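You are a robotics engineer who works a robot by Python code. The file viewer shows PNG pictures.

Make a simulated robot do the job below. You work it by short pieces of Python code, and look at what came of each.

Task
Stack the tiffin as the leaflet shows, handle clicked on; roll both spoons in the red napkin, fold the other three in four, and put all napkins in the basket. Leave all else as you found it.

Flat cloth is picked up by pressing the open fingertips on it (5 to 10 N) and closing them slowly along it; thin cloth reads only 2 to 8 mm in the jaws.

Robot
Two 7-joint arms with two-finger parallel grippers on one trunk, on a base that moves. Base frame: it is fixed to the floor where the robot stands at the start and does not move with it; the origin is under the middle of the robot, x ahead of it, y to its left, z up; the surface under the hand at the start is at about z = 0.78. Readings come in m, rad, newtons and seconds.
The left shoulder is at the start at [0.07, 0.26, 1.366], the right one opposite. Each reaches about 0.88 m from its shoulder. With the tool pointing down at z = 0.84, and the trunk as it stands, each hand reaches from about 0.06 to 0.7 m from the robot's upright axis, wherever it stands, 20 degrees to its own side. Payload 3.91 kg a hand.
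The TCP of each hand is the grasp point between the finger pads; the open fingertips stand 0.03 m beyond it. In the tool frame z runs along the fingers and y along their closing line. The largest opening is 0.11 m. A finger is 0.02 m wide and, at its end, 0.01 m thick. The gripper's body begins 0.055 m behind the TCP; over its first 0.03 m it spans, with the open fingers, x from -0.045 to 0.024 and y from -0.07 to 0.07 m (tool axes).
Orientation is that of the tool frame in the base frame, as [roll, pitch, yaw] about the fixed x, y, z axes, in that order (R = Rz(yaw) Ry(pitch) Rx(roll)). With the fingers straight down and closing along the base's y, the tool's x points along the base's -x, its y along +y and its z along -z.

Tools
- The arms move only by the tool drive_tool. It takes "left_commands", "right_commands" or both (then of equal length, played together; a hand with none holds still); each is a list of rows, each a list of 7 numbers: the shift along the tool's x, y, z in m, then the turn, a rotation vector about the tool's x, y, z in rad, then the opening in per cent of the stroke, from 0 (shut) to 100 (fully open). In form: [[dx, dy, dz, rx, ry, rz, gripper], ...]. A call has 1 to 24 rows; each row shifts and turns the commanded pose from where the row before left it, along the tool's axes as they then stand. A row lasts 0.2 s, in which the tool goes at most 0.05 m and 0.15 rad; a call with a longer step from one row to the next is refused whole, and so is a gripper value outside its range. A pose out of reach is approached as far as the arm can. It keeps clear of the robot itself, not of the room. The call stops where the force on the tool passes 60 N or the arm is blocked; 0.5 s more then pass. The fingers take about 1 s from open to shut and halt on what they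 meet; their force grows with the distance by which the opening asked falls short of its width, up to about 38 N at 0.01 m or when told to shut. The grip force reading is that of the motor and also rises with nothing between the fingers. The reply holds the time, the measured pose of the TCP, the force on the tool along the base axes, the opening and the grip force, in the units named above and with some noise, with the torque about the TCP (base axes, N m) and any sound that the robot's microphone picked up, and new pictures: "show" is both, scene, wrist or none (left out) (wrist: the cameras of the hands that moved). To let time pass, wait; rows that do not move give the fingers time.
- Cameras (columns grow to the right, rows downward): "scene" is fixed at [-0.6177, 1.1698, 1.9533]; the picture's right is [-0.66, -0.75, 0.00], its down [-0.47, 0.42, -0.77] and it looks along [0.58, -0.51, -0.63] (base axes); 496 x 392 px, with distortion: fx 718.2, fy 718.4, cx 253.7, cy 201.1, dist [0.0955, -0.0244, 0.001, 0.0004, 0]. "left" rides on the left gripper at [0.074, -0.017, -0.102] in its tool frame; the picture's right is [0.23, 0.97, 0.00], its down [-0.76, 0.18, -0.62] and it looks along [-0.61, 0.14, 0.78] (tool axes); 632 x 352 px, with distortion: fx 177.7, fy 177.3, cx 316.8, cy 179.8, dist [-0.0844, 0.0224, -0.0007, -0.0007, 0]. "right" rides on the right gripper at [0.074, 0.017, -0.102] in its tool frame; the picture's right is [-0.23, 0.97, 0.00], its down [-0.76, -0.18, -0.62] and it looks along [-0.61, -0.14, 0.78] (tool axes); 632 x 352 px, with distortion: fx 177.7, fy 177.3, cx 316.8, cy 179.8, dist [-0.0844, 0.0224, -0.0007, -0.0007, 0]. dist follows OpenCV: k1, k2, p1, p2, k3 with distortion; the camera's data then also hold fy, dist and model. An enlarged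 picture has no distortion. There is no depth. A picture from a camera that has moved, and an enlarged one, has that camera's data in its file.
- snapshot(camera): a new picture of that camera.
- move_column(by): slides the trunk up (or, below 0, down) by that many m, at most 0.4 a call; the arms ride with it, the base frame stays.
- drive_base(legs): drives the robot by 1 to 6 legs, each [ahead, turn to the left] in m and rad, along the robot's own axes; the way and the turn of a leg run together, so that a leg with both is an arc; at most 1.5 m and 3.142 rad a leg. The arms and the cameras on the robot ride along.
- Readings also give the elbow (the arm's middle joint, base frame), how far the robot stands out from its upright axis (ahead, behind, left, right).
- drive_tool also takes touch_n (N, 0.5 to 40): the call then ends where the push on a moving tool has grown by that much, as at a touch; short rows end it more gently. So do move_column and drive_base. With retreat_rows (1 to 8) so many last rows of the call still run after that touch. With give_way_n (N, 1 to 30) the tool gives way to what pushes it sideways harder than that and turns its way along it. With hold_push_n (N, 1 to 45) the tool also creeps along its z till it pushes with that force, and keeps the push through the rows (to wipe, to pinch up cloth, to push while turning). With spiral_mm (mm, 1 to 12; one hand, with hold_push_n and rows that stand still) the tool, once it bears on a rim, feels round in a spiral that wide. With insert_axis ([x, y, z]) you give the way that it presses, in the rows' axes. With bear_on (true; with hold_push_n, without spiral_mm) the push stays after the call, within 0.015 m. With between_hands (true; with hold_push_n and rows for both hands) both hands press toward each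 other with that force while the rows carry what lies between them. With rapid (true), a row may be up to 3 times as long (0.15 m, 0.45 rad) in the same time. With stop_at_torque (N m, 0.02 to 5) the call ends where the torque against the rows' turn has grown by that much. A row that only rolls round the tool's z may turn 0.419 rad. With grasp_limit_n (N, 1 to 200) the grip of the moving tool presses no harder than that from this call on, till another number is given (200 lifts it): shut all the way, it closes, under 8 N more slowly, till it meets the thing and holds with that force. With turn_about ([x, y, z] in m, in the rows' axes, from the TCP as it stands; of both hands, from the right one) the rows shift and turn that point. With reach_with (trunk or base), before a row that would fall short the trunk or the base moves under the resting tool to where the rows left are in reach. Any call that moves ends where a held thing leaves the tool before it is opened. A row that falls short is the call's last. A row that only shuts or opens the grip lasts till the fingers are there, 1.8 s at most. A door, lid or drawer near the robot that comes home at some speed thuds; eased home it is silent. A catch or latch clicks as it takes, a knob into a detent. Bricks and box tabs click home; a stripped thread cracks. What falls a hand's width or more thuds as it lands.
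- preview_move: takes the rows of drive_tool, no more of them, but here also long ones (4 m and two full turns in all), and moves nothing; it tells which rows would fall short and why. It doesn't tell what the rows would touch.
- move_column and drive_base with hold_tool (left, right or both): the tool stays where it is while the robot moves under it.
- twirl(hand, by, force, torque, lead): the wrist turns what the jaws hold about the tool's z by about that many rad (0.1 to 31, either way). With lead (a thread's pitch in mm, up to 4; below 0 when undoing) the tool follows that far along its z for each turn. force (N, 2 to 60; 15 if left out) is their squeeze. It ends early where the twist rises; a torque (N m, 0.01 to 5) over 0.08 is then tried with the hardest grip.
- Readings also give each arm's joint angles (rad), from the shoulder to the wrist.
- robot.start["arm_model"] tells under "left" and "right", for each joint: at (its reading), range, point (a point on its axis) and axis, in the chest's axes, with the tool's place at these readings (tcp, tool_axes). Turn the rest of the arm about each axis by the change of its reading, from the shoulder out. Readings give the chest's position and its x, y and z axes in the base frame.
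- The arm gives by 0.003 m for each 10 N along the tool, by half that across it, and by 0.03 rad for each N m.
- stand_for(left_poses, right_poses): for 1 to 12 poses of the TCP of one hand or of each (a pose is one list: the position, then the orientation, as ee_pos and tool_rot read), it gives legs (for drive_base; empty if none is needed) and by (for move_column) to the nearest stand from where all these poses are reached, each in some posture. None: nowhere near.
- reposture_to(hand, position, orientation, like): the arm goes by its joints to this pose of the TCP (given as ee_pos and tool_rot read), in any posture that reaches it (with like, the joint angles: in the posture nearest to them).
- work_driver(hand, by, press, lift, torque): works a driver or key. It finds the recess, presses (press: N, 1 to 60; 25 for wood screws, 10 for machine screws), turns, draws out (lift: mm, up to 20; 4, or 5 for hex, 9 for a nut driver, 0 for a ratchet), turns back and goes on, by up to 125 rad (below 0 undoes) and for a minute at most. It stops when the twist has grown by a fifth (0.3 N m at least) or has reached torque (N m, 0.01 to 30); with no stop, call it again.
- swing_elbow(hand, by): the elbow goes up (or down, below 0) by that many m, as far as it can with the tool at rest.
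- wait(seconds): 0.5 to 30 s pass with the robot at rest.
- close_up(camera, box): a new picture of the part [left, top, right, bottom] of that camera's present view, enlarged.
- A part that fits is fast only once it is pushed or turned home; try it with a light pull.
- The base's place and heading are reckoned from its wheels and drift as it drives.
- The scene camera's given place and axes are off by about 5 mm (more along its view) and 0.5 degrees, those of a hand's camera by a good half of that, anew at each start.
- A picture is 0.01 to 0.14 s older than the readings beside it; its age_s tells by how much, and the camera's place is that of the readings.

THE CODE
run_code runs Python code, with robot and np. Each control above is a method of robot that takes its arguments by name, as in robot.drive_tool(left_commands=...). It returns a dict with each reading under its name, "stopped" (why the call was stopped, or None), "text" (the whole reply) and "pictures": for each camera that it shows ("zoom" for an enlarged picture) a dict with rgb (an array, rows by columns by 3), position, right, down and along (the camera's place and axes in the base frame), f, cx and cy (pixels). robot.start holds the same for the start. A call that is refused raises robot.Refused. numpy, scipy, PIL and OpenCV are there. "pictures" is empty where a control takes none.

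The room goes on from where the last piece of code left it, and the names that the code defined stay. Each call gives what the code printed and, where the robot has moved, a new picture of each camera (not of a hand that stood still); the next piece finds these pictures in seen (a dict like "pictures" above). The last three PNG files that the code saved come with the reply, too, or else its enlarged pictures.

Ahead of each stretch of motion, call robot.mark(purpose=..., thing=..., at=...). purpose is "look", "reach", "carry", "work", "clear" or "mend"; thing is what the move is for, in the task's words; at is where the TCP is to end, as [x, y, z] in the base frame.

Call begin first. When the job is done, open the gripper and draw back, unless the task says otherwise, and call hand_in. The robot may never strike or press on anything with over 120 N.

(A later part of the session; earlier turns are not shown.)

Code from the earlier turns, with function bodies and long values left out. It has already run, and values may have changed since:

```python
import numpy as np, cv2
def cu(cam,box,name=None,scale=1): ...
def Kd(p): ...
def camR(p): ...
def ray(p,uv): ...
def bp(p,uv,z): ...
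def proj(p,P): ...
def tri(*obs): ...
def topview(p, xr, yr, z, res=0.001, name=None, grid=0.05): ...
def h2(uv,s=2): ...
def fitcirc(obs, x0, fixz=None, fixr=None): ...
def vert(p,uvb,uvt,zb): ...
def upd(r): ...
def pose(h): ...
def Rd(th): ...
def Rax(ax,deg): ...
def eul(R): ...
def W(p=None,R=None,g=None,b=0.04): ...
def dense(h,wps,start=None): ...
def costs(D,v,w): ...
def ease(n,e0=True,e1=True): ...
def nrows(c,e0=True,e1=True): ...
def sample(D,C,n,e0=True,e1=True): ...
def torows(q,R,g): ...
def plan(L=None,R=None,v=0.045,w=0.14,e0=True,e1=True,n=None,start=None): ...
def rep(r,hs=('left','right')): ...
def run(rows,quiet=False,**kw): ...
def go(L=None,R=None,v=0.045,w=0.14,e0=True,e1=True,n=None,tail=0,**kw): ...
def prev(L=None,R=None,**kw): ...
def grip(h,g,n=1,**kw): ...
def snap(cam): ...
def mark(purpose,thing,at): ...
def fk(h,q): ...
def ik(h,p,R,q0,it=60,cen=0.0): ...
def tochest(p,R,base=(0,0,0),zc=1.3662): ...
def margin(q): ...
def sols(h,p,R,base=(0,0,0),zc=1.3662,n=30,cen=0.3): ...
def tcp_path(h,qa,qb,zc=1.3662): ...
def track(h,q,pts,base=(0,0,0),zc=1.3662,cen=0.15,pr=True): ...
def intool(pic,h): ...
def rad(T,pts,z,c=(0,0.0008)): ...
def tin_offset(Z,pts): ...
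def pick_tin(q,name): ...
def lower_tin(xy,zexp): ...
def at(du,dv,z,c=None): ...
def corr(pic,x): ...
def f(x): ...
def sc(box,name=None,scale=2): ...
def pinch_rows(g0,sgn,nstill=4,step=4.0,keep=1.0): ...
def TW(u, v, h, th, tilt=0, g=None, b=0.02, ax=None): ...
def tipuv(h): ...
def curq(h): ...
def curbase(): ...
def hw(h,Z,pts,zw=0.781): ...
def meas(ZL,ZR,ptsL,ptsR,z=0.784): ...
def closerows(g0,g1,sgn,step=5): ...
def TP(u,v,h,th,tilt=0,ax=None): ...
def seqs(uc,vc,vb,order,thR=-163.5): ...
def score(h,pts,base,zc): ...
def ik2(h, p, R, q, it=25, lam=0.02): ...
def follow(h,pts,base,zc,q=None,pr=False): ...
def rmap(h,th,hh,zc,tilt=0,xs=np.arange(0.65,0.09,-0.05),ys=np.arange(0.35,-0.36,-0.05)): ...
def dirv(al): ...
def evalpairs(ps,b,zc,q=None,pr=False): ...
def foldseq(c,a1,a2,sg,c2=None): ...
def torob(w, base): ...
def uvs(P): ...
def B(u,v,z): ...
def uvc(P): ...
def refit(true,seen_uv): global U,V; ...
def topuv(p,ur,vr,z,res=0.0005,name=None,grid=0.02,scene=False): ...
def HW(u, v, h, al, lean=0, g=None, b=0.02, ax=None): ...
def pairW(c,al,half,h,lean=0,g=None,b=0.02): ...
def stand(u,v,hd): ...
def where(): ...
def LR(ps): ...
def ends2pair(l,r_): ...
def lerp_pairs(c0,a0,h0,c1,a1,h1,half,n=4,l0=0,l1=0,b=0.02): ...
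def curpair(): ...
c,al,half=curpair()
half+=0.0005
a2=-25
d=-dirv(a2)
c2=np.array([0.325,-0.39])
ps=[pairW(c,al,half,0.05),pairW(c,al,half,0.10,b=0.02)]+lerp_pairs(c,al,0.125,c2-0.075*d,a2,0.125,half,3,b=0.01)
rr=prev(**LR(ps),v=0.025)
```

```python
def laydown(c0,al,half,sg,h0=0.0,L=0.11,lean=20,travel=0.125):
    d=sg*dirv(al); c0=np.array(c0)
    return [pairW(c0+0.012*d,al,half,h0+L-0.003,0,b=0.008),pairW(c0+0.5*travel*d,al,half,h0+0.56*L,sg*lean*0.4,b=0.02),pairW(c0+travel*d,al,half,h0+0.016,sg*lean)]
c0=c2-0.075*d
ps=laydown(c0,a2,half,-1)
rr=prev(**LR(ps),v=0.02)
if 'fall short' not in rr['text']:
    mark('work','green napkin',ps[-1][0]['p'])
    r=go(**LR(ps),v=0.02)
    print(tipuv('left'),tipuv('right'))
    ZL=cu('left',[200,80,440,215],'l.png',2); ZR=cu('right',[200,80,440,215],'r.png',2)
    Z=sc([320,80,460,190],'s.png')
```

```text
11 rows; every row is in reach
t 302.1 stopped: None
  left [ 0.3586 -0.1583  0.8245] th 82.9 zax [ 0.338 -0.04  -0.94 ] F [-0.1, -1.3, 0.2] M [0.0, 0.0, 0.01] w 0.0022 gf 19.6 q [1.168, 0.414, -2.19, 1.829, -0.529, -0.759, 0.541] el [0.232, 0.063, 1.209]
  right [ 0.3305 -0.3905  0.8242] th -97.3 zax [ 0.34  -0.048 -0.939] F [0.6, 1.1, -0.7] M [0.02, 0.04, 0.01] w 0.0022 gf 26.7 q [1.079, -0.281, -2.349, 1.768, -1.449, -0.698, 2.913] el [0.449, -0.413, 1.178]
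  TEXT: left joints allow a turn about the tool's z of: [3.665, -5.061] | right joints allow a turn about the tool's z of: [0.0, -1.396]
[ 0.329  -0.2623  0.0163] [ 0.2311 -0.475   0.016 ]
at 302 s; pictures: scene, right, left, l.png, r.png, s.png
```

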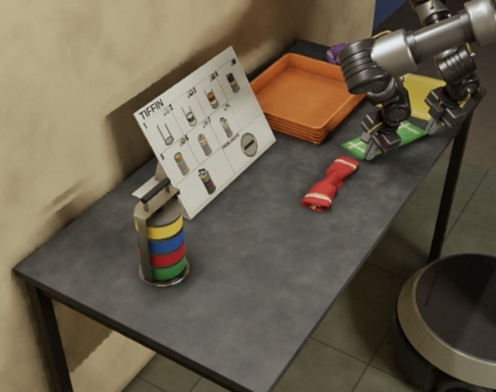

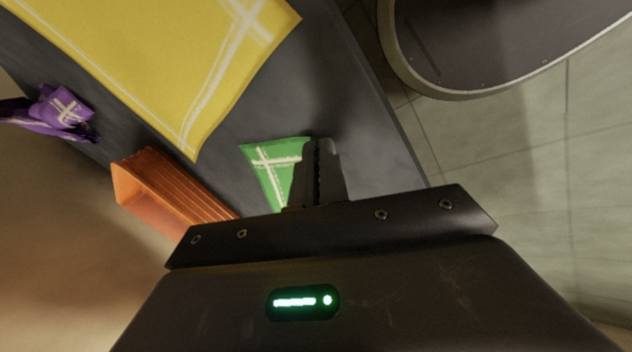

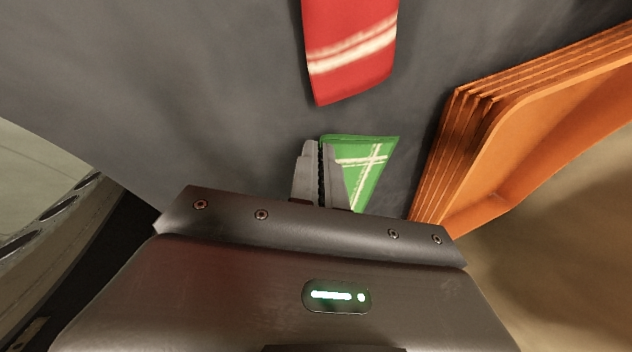

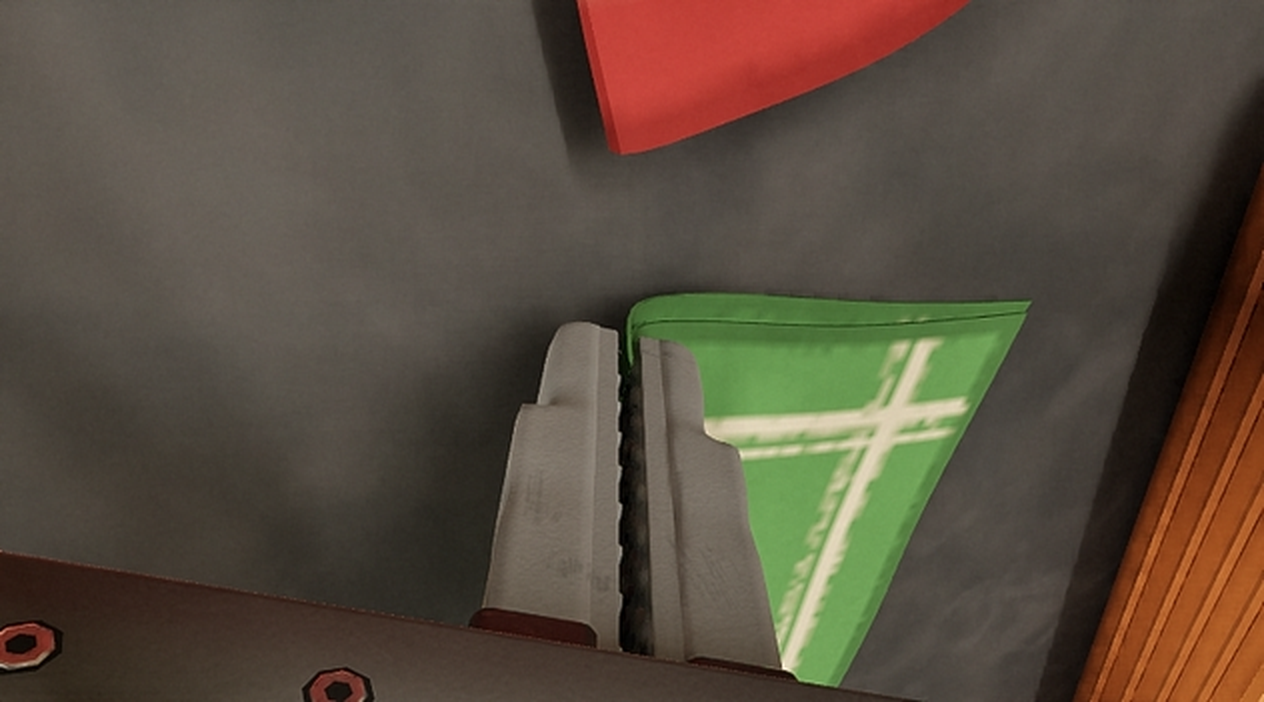

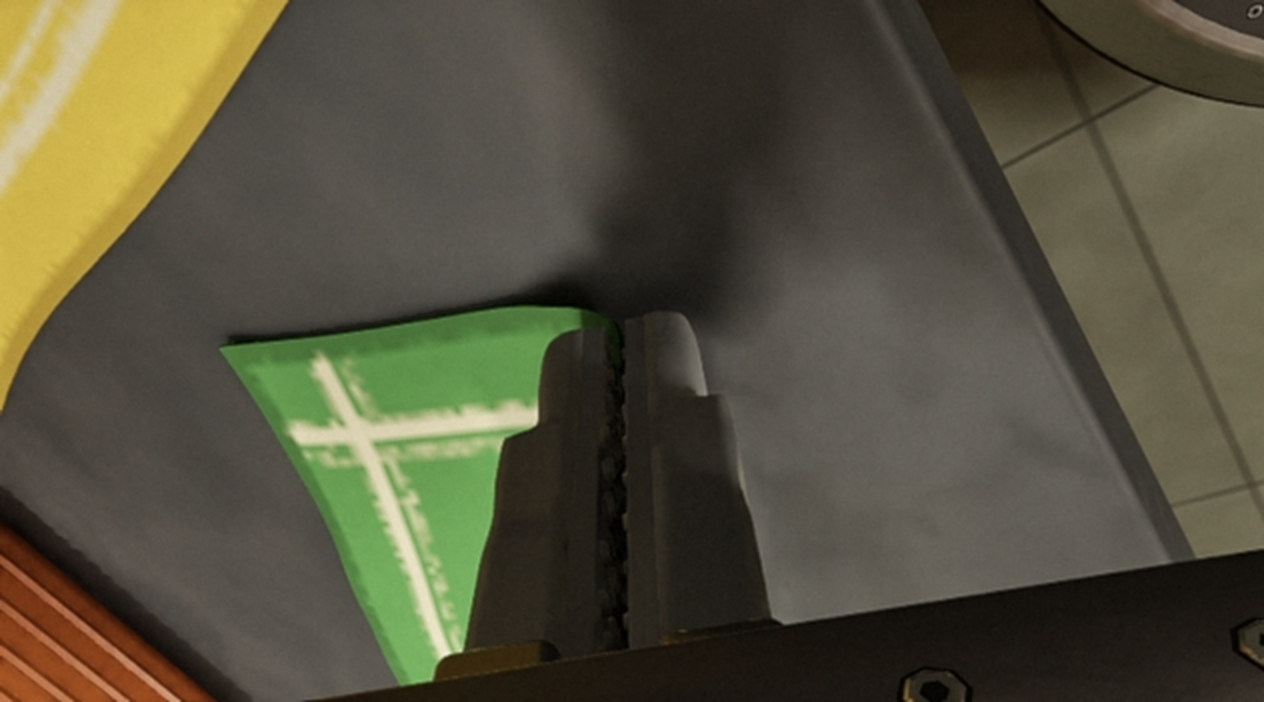

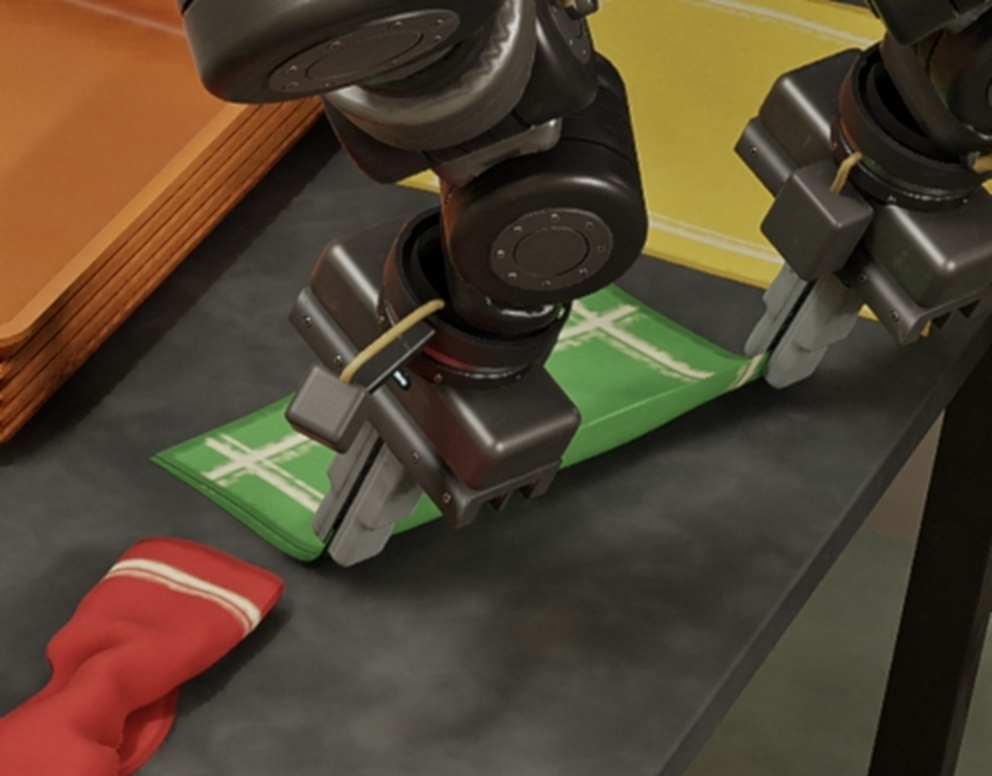

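```python
def release(sg,g=20):
    s=sg
    return {'left':[[0,s*0.003,-0.001,0,0,0,g*0.35],[0,s*0.004,-0.002,0,0,0,g*0.7],[0,s*0.004,-0.002,0,0,0,g],[0,s*0.002,-0.001,0,0,0,g]],
            'right':[[0,-s*0.003,-0.001,0,0,0,g*0.35],[0,-s*0.004,-0.002,0,0,0,g*0.7],[0,-s*0.004,-0.002,0,0,0,g],[0,-s*0.002,-0.001,0,0,0,g]]}
ce=c0+0.125*d
mark('clear','green napkin',pairW(ce+0.015*d,a2,half,0.05)[0]['p'])
run(release(-1),quiet=True)
cs=ce-0.045*d
ps=[pairW(ce+0.015*d,a2,half,0.05,-12,g=20,b=0.015),pairW(cs,5,0.105,0.075,0,g=40,b=0.03),pairW(cs,35,0.085,0.075,g=47,b=0.03),pairW(cs,65,0.066,0.06,g=47)]
rr=prev(**LR(ps),v=0.04)
if 'fall short' not in rr['text']:
    mark('reach','green napkin',ps[-1][0]['p'])
    r=go(**LR(ps),v=0.04)
    print(tipuv('left'),tipuv('right'))
    ZL=cu('left',[130,30,510,240],'l.png',2); ZR=cu('right',[130,30,510,240],'r.png',2)
    Z=sc([320,80,460,190],'s.png')
```

```text
15 rows; every row is in reach
t 307.2 stopped: None
  left [ 0.3345 -0.2736  0.8698] th 172.8 zax [ 0.002  0.    -1.   ] F [-0.4, 0.2, 0.1] M [-0.03, -0.06, 0.0] w 0.0522 gf 0.1 q [1.281, -0.009, -2.138, 1.82, -1.086, -0.417, 2.796] el [0.335, -0.063, 1.242]
  right [ 0.4648 -0.29    0.8695] th -7.0 zax [-0.004 -0.005 -1.   ] F [0.1, -0.5, -0.3] M [0.05, 0.02, -0.01] w 0.0518 gf 0.1 q [1.377, -0.049, -2.199, 1.47, -0.942, -0.129, 0.548] el [0.541, -0.461, 1.276]
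  TEXT: left joints allow a turn about the tool's z of: [5.934, 0.0] | right joints allow a turn about the tool's z of: [2.793, 0.0]
[ 0.2615 -0.3605  0.0598] [ 0.3803 -0.4161  0.0595]
at 307 s; pictures: scene, right, left, l.png, r.png, s.png
```

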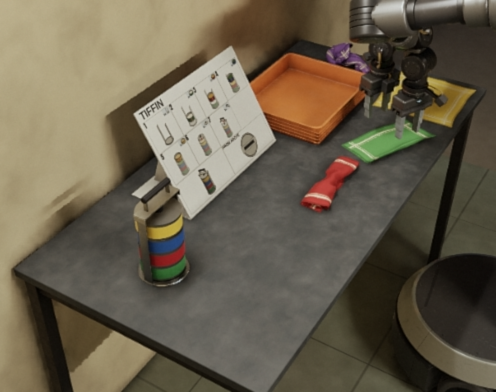

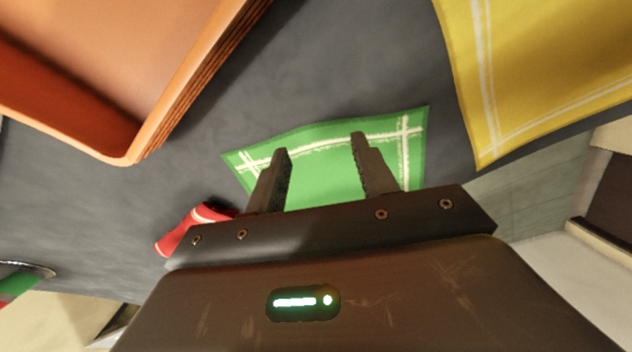

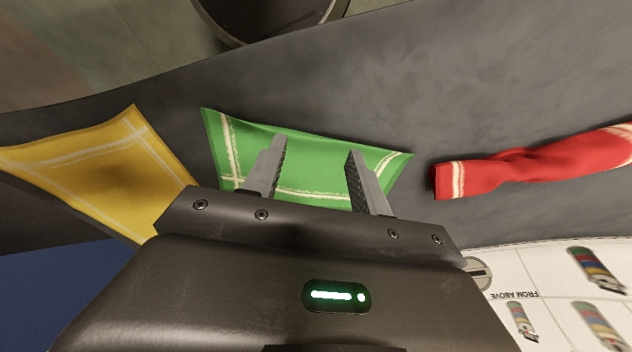

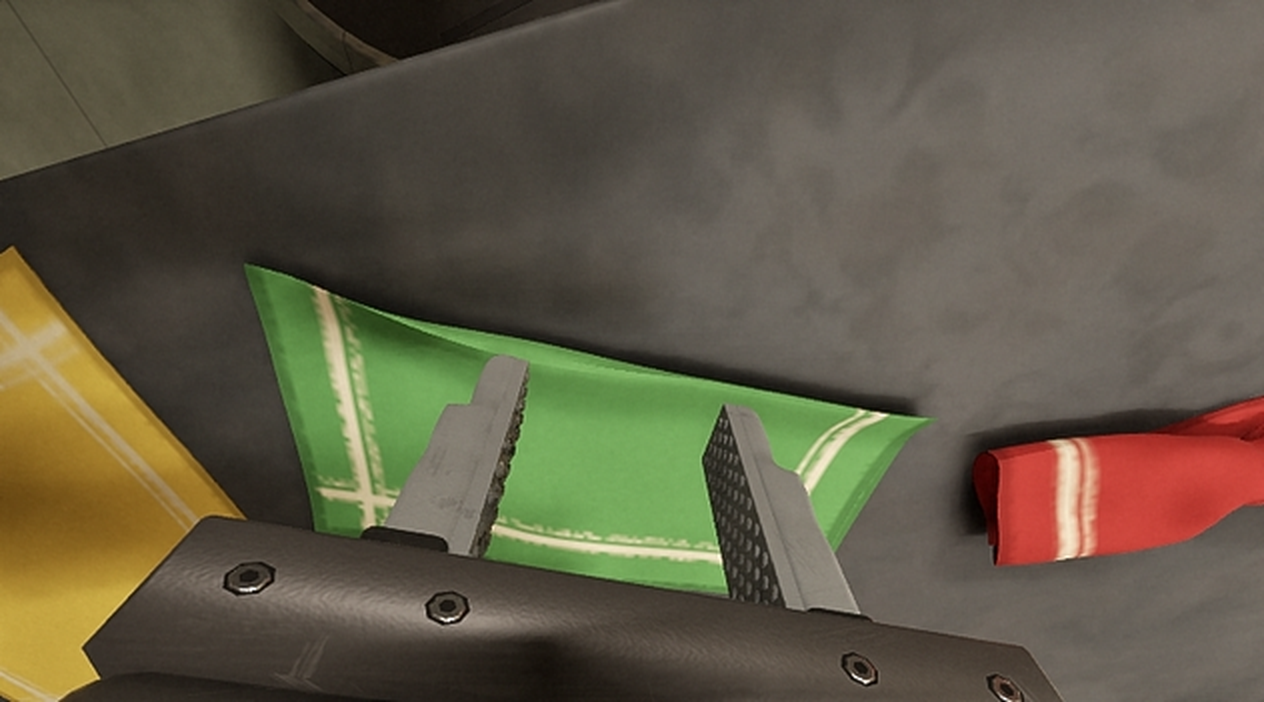

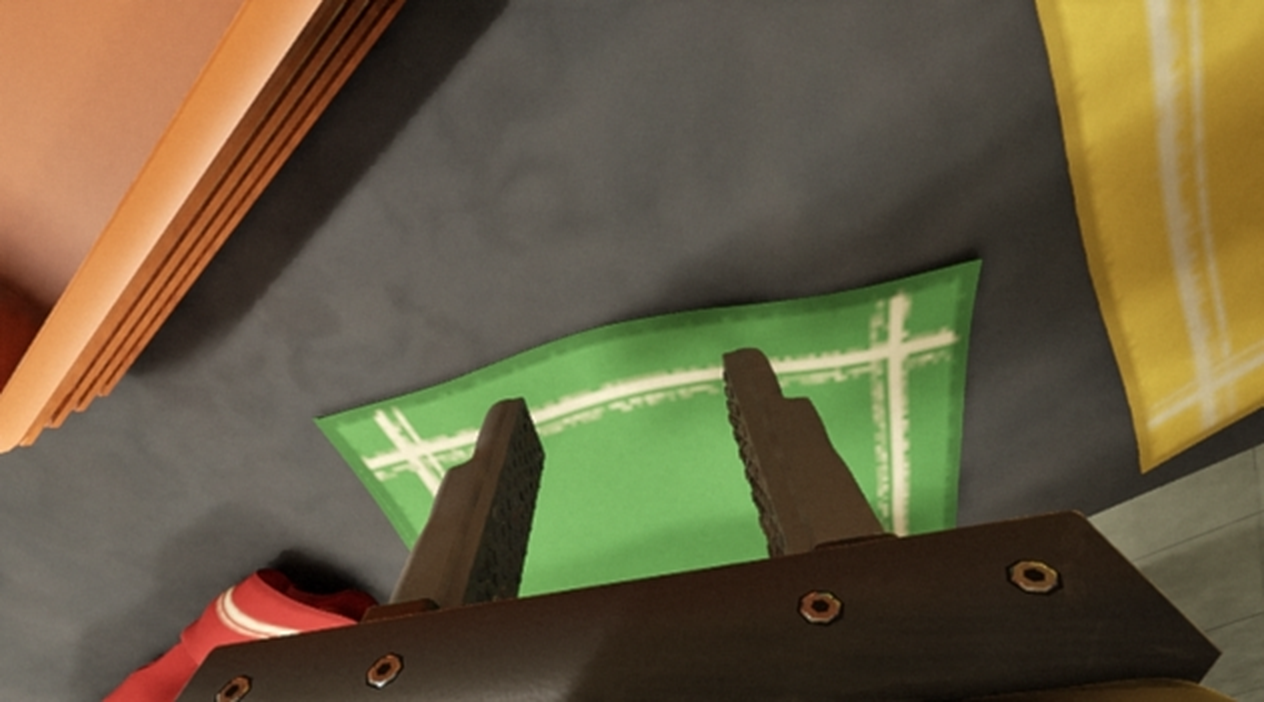

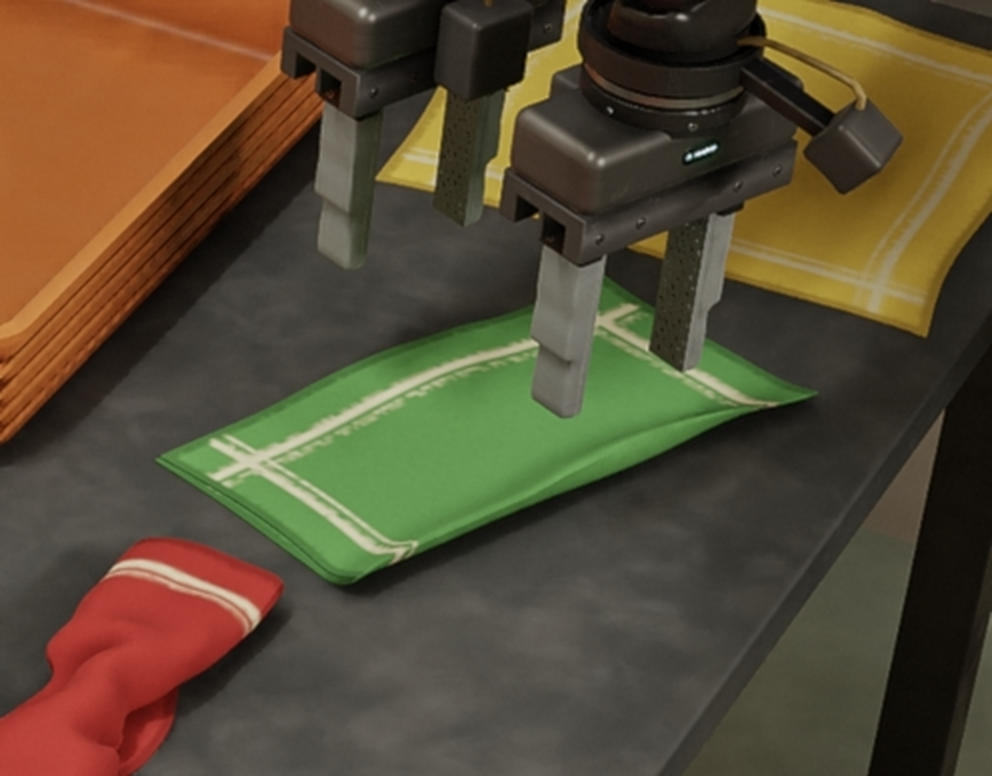

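```python
n2=np.array([-np.sin(np.radians(a2)),np.cos(np.radians(a2))])
def sn(P,c=None,dd=None,nn=None):
    P=np.atleast_2d(P); return np.c_[(P[:,:2]-cs)@d,(P[:,:2]-cs)@n2].round(4).tolist()
print('far edge',sn(hw('right',ZR,[(314,418),(460,378),(600,327),(780,301),(981,260)],0.783)))
for z in (0.785,0.795,0.805):
    print(z,'outer',sn(hw('left',ZL,[(245,265),(400,315),(560,345),(720,380),(930,420)],z)))
    print('   apex',sn(hw('left',ZL,[(450,342),(560,362),(640,373),(720,383)],z)))
    print('   S apex',sn(uvs(bp(Z,h2([(815,395),(740,405),(620,440),(540,490),(420,545),(355,580)]),z))))
    print('   S outer',sn(uvs(bp(Z,h2([(740,418),(600,470),(480,520),(340,585)]),z))))
print('S far',sn(uvs(bp(Z,h2([(157,460),(380,353),(606,278)]),0.783))))
Z2=sc([365,130,440,175],'s.png'); ZL2=cu('left',[190,90,430,190],'l.png',2)
```

```text
far edge [[-0.0598, 0.1274], [-0.0628, 0.0647], [-0.0699, 0.009], [-0.0649, -0.0532], [-0.0636, -0.1179]]
0.785 outer [[0.0607, -0.1247], [0.0554, -0.0758], [0.0573, -0.0205], [0.0575, 0.0395], [0.0601, 0.1251]]
   apex [[0.0495, -0.0587], [0.0509, -0.0195], [0.0534, 0.0099], [0.0563, 0.0399]]
   S apex [[0.0586, -0.1275], [0.0472, -0.0959], [0.0395, -0.0363], [0.0488, 0.0157], [0.0518, 0.0821], [0.0561, 0.1195]]
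   S outer [[0.0543, -0.0892], [0.0513, -0.0145], [0.0516, 0.0503], [0.0555, 0.1267]]
0.795 outer [[0.0649, -0.1189], [0.0598, -0.0727], [0.0616, -0.0203], [0.0618, 0.0365], [0.0643, 0.1174]]
   apex [[0.0542, -0.0565], [0.0556, -0.0194], [0.0579, 0.0085], [0.0607, 0.0369]]
   S apex [[0.0687, -0.1154], [0.0574, -0.0841], [0.0497, -0.025], [0.0589, 0.0266], [0.0619, 0.0924], [0.0662, 0.1295]]
   S outer [[0.0644, -0.0774], [0.0614, -0.0034], [0.0618, 0.0609], [0.0656, 0.1366]]
0.805 outer [[0.069, -0.1132], [0.0642, -0.0695], [0.066, -0.0202], [0.0661, 0.0334], [0.0685, 0.1098]]
   apex [[0.059, -0.0543], [0.0603, -0.0192], [0.0625, 0.007], [0.0651, 0.0338]]
   S apex [[0.0787, -0.1033], [0.0675, -0.0723], [0.06, -0.0137], [0.0691, 0.0374], [0.0721, 0.1027], [0.0763, 0.1395]]
   S outer [[0.0745, -0.0657], [0.0716, 0.0077], [0.0719, 0.0715], [0.0757, 0.1465]]
S far [[-0.0542, 0.131], [-0.0658, 0.002], [-0.0582, -0.1184]]
at 307 s; pictures: s.png, l.png
```

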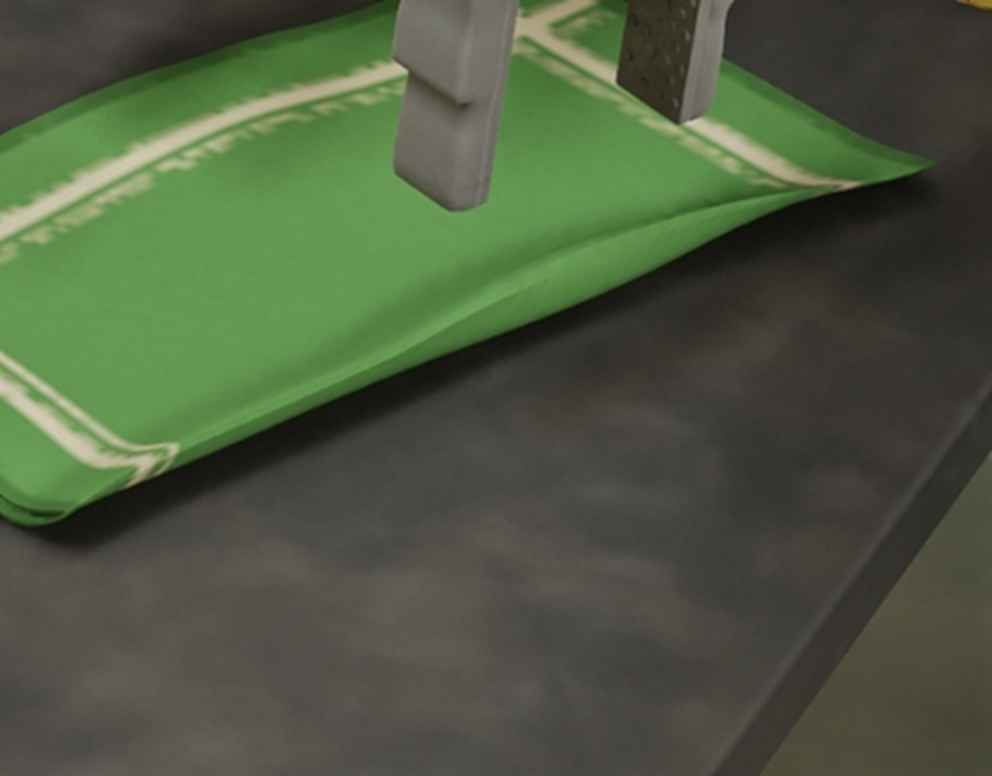

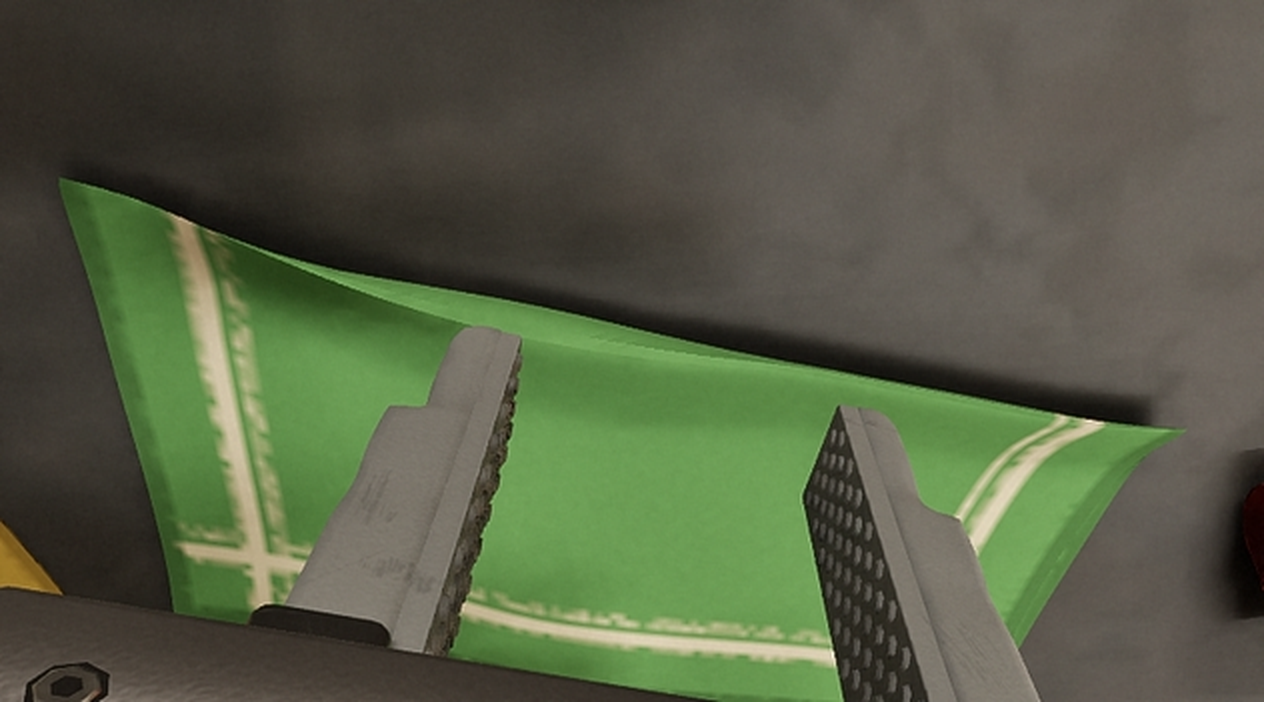

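```python
def at_sn(s,n_): return cs+s*d+n_*n2
c3,a3,half3=ends2pair(at_sn(0.0565,0.0),at_sn(-0.0615,0.004)); print(c3,a3,half3)
ps=[pairW(c3-0.022*d,a3,half3,0.035,g=47,b=0.008),pairW(c3-0.022*d,a3,half3,0.009,g=47,b=0.004),pairW(c3,a3,half3,0.007,g=47,b=0.002),pairW(c3,a3,half3,0.0035,g=47)]
rr=prev(**LR(ps),v=0.014)
if 'fall short' not in rr['text']:
    mark('reach','green napkin',ps[-1][0]['p'])
    r=go(**LR(ps),v=0.014)
    print(tipuv('left'),tipuv('right'))
    ZL=cu('left',[170,70,470,220],'l.png',2); ZR=cu('right',[170,70,470,220],'r.png',2)
    Z=sc([330,95,450,185],'s.png')
```

```text
[ 0.3236 -0.3871] 66.94148639091438 0.05903388857258176
9 rows; every row is in reach
t 310.1 stopped: None
  left [ 0.3422 -0.2744  0.8138] th 174.6 zax [-0.002 -0.001 -1.   ] F [-0.2, 0.2, 0.2] M [-0.01, -0.03, 0.0] w 0.0522 gf 0.0 q [1.22, -0.058, -2.267, 1.635, -0.915, -0.387, 2.704] el [0.332, -0.082, 1.218]
  right [ 0.4606 -0.2849  0.8137] th -5.4 zax [ 0.     0.004 -1.   ] F [0.0, -0.2, -0.5] M [0.02, 0.0, -0.01] w 0.0518 gf 0.0 q [1.211, -0.058, -2.14, 1.276, -0.949, -0.197, 0.358] el [0.521, -0.465, 1.218]
  TEXT: left joints allow a turn about the tool's z of: [5.76, 0.0] | right joints allow a turn about the tool's z of: [3.142, 0.0]
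[ 0.2685 -0.3636  0.0038] [ 0.3781 -0.4097  0.0037]
at 310 s; pictures: scene, right, left, l.png, r.png, s.png
```

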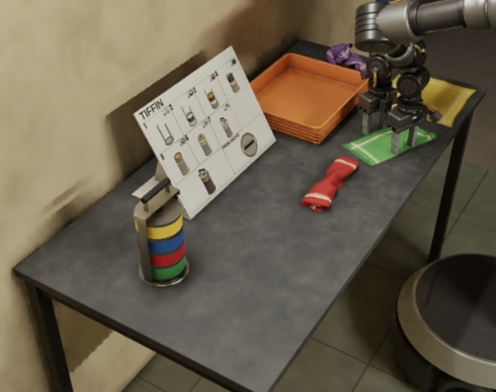

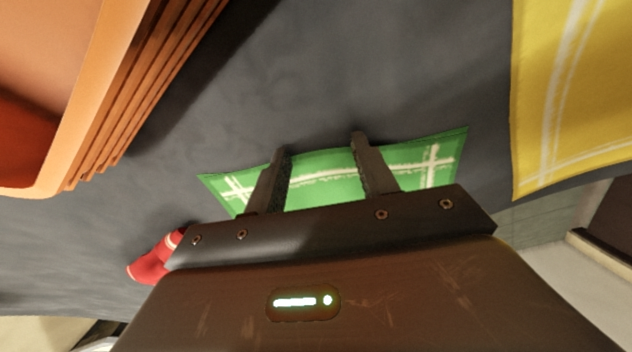

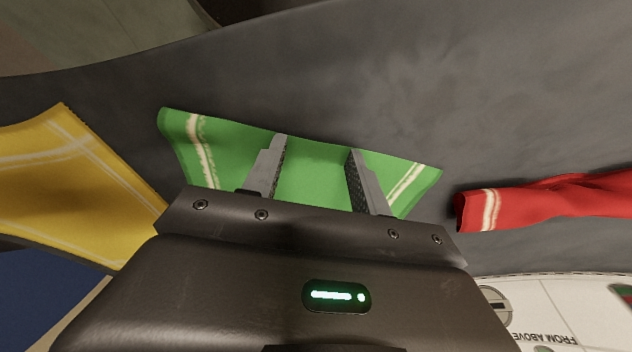

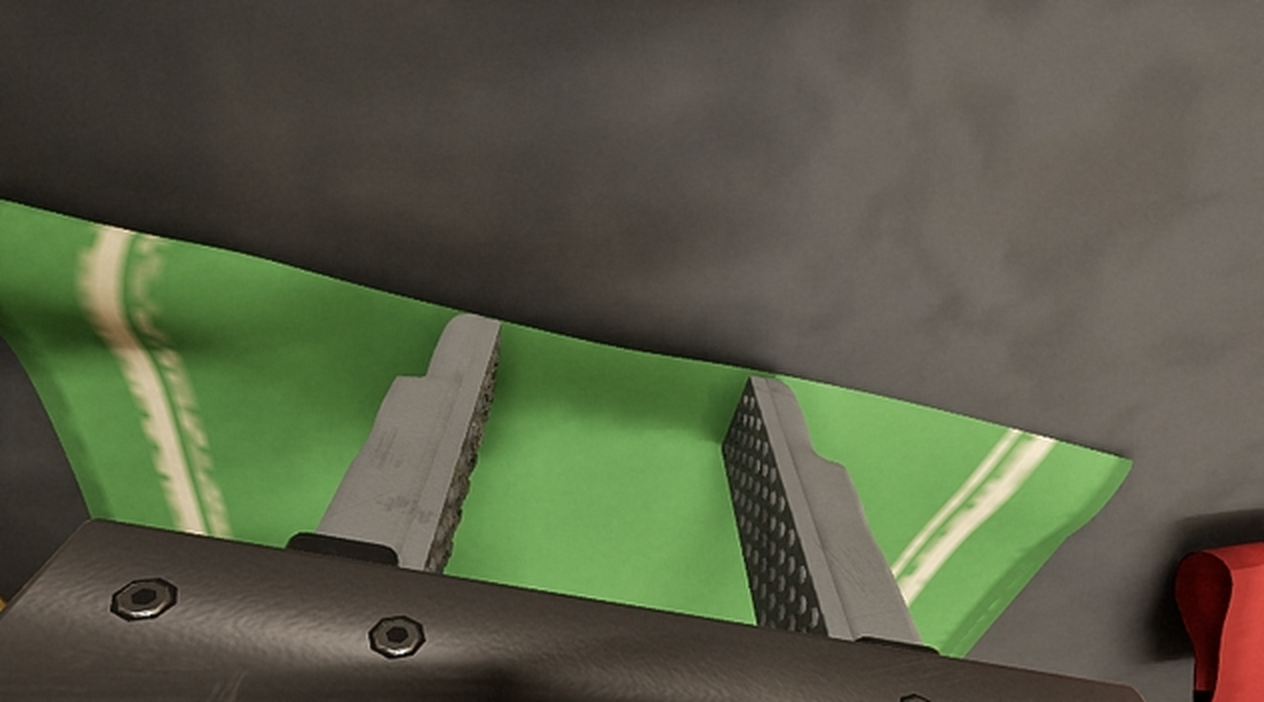

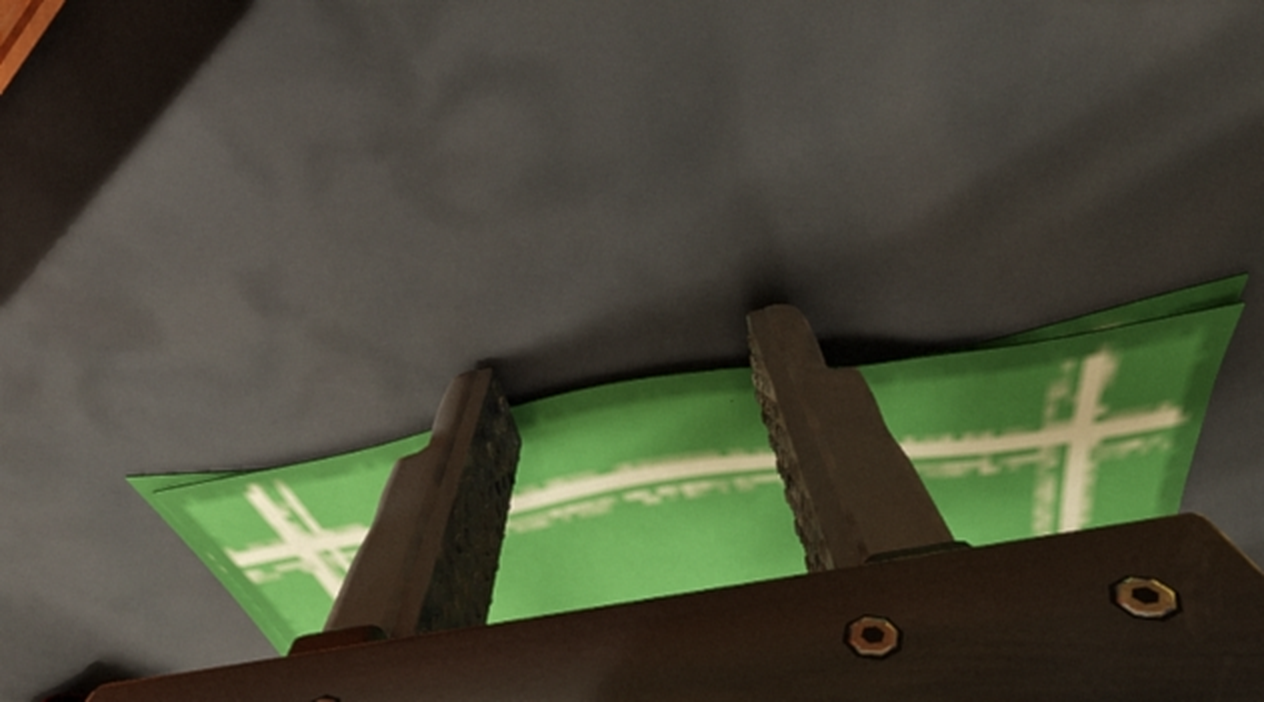

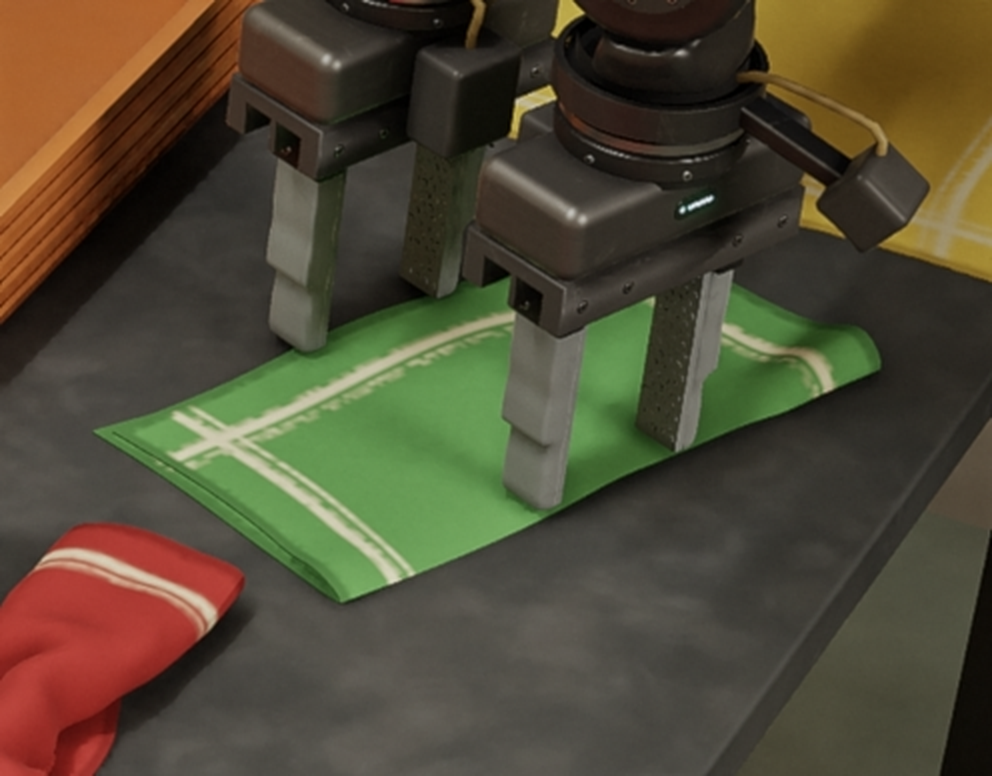

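```python
print('open edge',sn(hw('right',ZR,[(127,476),(153,491),(420,435),(520,403),(640,378),(745,368),(870,365),(1243,304),(1247,274)],0.783)))
print('fold',sn(hw('left',ZL,[(0,200),(440,308),(620,350),(800,380),(1132,461)],0.783)))
print(sn(np.array([tipuv('left'),tipuv('right')])))
for hf in (0.056,0.054,0.052,0.050):
    print(hf); rr=prev(**LR([pairW(c3+0.008*d,a3,hf,0.004)]),v=0.014)
```

```text
open edge [[-0.0601, 0.1268], [-0.0549, 0.1234], [-0.0577, 0.0539], [-0.0614, 0.0293], [-0.0624, 0.0024], [-0.0604, -0.0198], [-0.0561, -0.0455], [-0.0555, -0.1173], [-0.0619, -0.1159]]
fold [[0.0658, -0.1184], [0.0659, -0.039], [0.0664, -0.0019], [0.0696, 0.037], [0.0701, 0.1201]]
[[0.0574, 0.0], [-0.0615, 0.0046]]
0.056
1 rows; every row is in reach
0.054
1 rows; every row is in reach
0.052
2 rows; every row is in reach
0.05
2 rows; every row is in reach
at 310 s; pictures: scene
```

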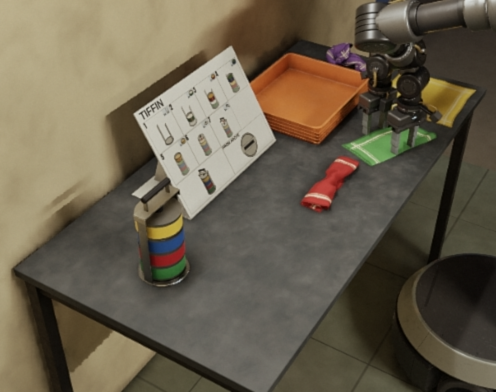

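```python
for hf in (0.048,0.046,0.044,0.040):
    print(hf); rr=prev(**LR([pairW(c3+0.008*d,a3,hf,0.004)]),v=0.014)
Zx=sc([355,60,430,125],'s.png')
```

```text
0.048
2 rows; every row is in reach
0.046
2 rows; every row is in reach
0.044
2 rows; every row is in reach
0.04
2 rows; every row is in reach
at 310 s; pictures: scene, s.png
```

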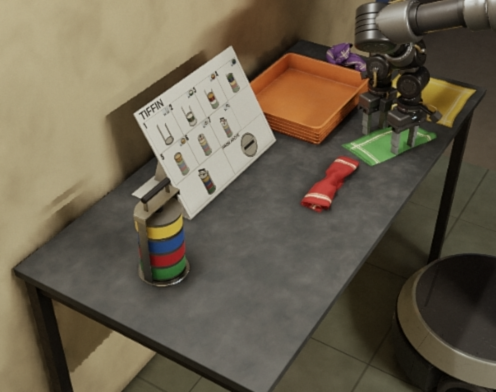

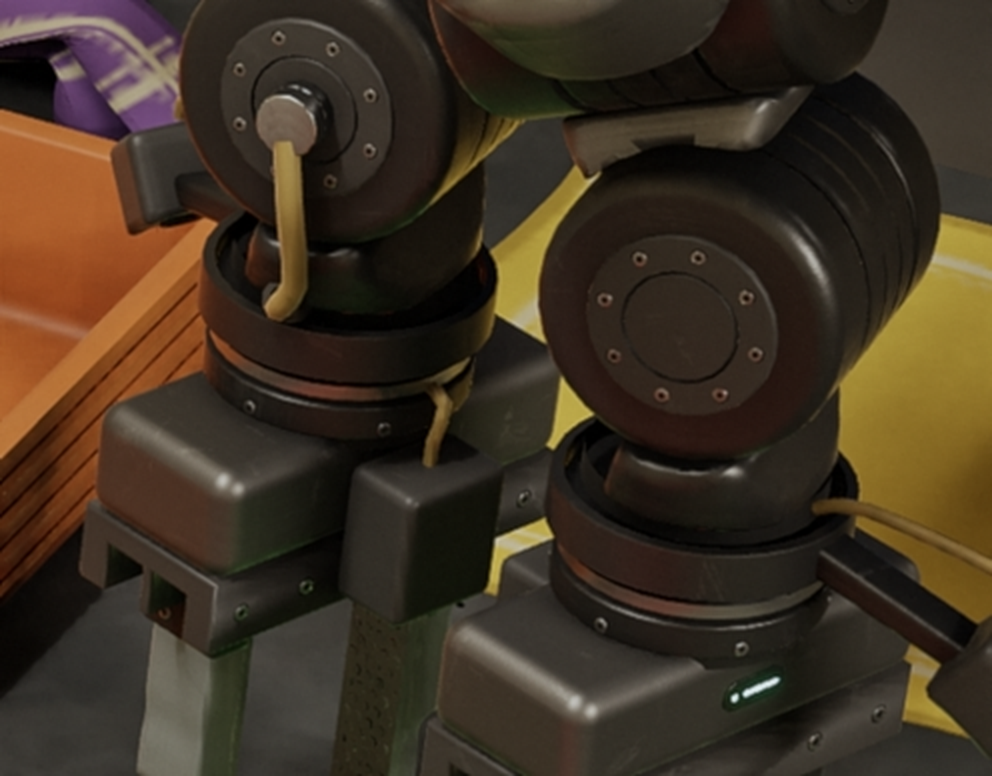

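```python
c3,a3,half3=ends2pair(at_sn(0.058,0.0005),at_sn(-0.0525,0.0045))
w1=pairW(c3,a3,half3,0.0035,g=47)
pr_=tipuv('right'); 
Rr=[HW(pr_[0],pr_[1],0.007,-90+a3,b=0.001),pairW(c3,a3,half3,0.007,b=0.001)[1],w1[1]]
mark('reach','green napkin',w1[1]['p'])
go(R=Rr,v=0.007,quiet=True)
def pinch_sym(g0=47,step=5,nstill=3):
    rows=[[0,0,0,0,0,0,g0]]*nstill; g=g0; k=1
    while g>0:
        g=g-step if g-step>3 else 0
        rows.append([0.0002*k,0,0,0,0,0,g]); k=-k
    return rows+[[0,0,0,0,0,0,0]]*2
mark('work','green napkin',pose('left')[0])
r=run({'left':pinch_sym(),'right':pinch_sym()},hold_push_n=7)
print(tipuv('left'),tipuv('right'))
ZL=cu('left',[200,80,440,215],'l.png',2); ZR=cu('right',[200,80,440,215],'r.png',2)
Z=sc([330,95,450,185],'s.png')
```

```text
t 326.8 stopped: None
  left [ 0.3425 -0.2758  0.8116] th 174.7 zax [-0.    -0.002 -1.   ] F [0.6, 0.0, 8.0] M [-0.03, -0.11, -0.01] w 0.0018 gf 19.5 q [1.204, -0.052, -2.251, 1.621, -0.923, -0.396, 2.688] el [0.329, -0.082, 1.213]
  right [ 0.4512 -0.2839  0.8117] th -4.7 zax [-0.002  0.004 -1.   ] F [-0.5, -0.3, 7.0] M [0.03, 0.1, -0.01] w 0.0018 gf 26.8 q [1.133, -0.03, -1.995, 1.251, -1.047, -0.291, 0.269] el [0.515, -0.477, 1.195]
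  TEXT: left joints allow a turn about the tool's z of: [2.967, 0.0] | right joints allow a turn about the tool's z of: [2.618, 0.0]
[ 0.2684 -0.365   0.0016] [ 0.3694 -0.4059  0.0017]
at 327 s; pictures: scene, right, left, l.png, r.png, s.png
```

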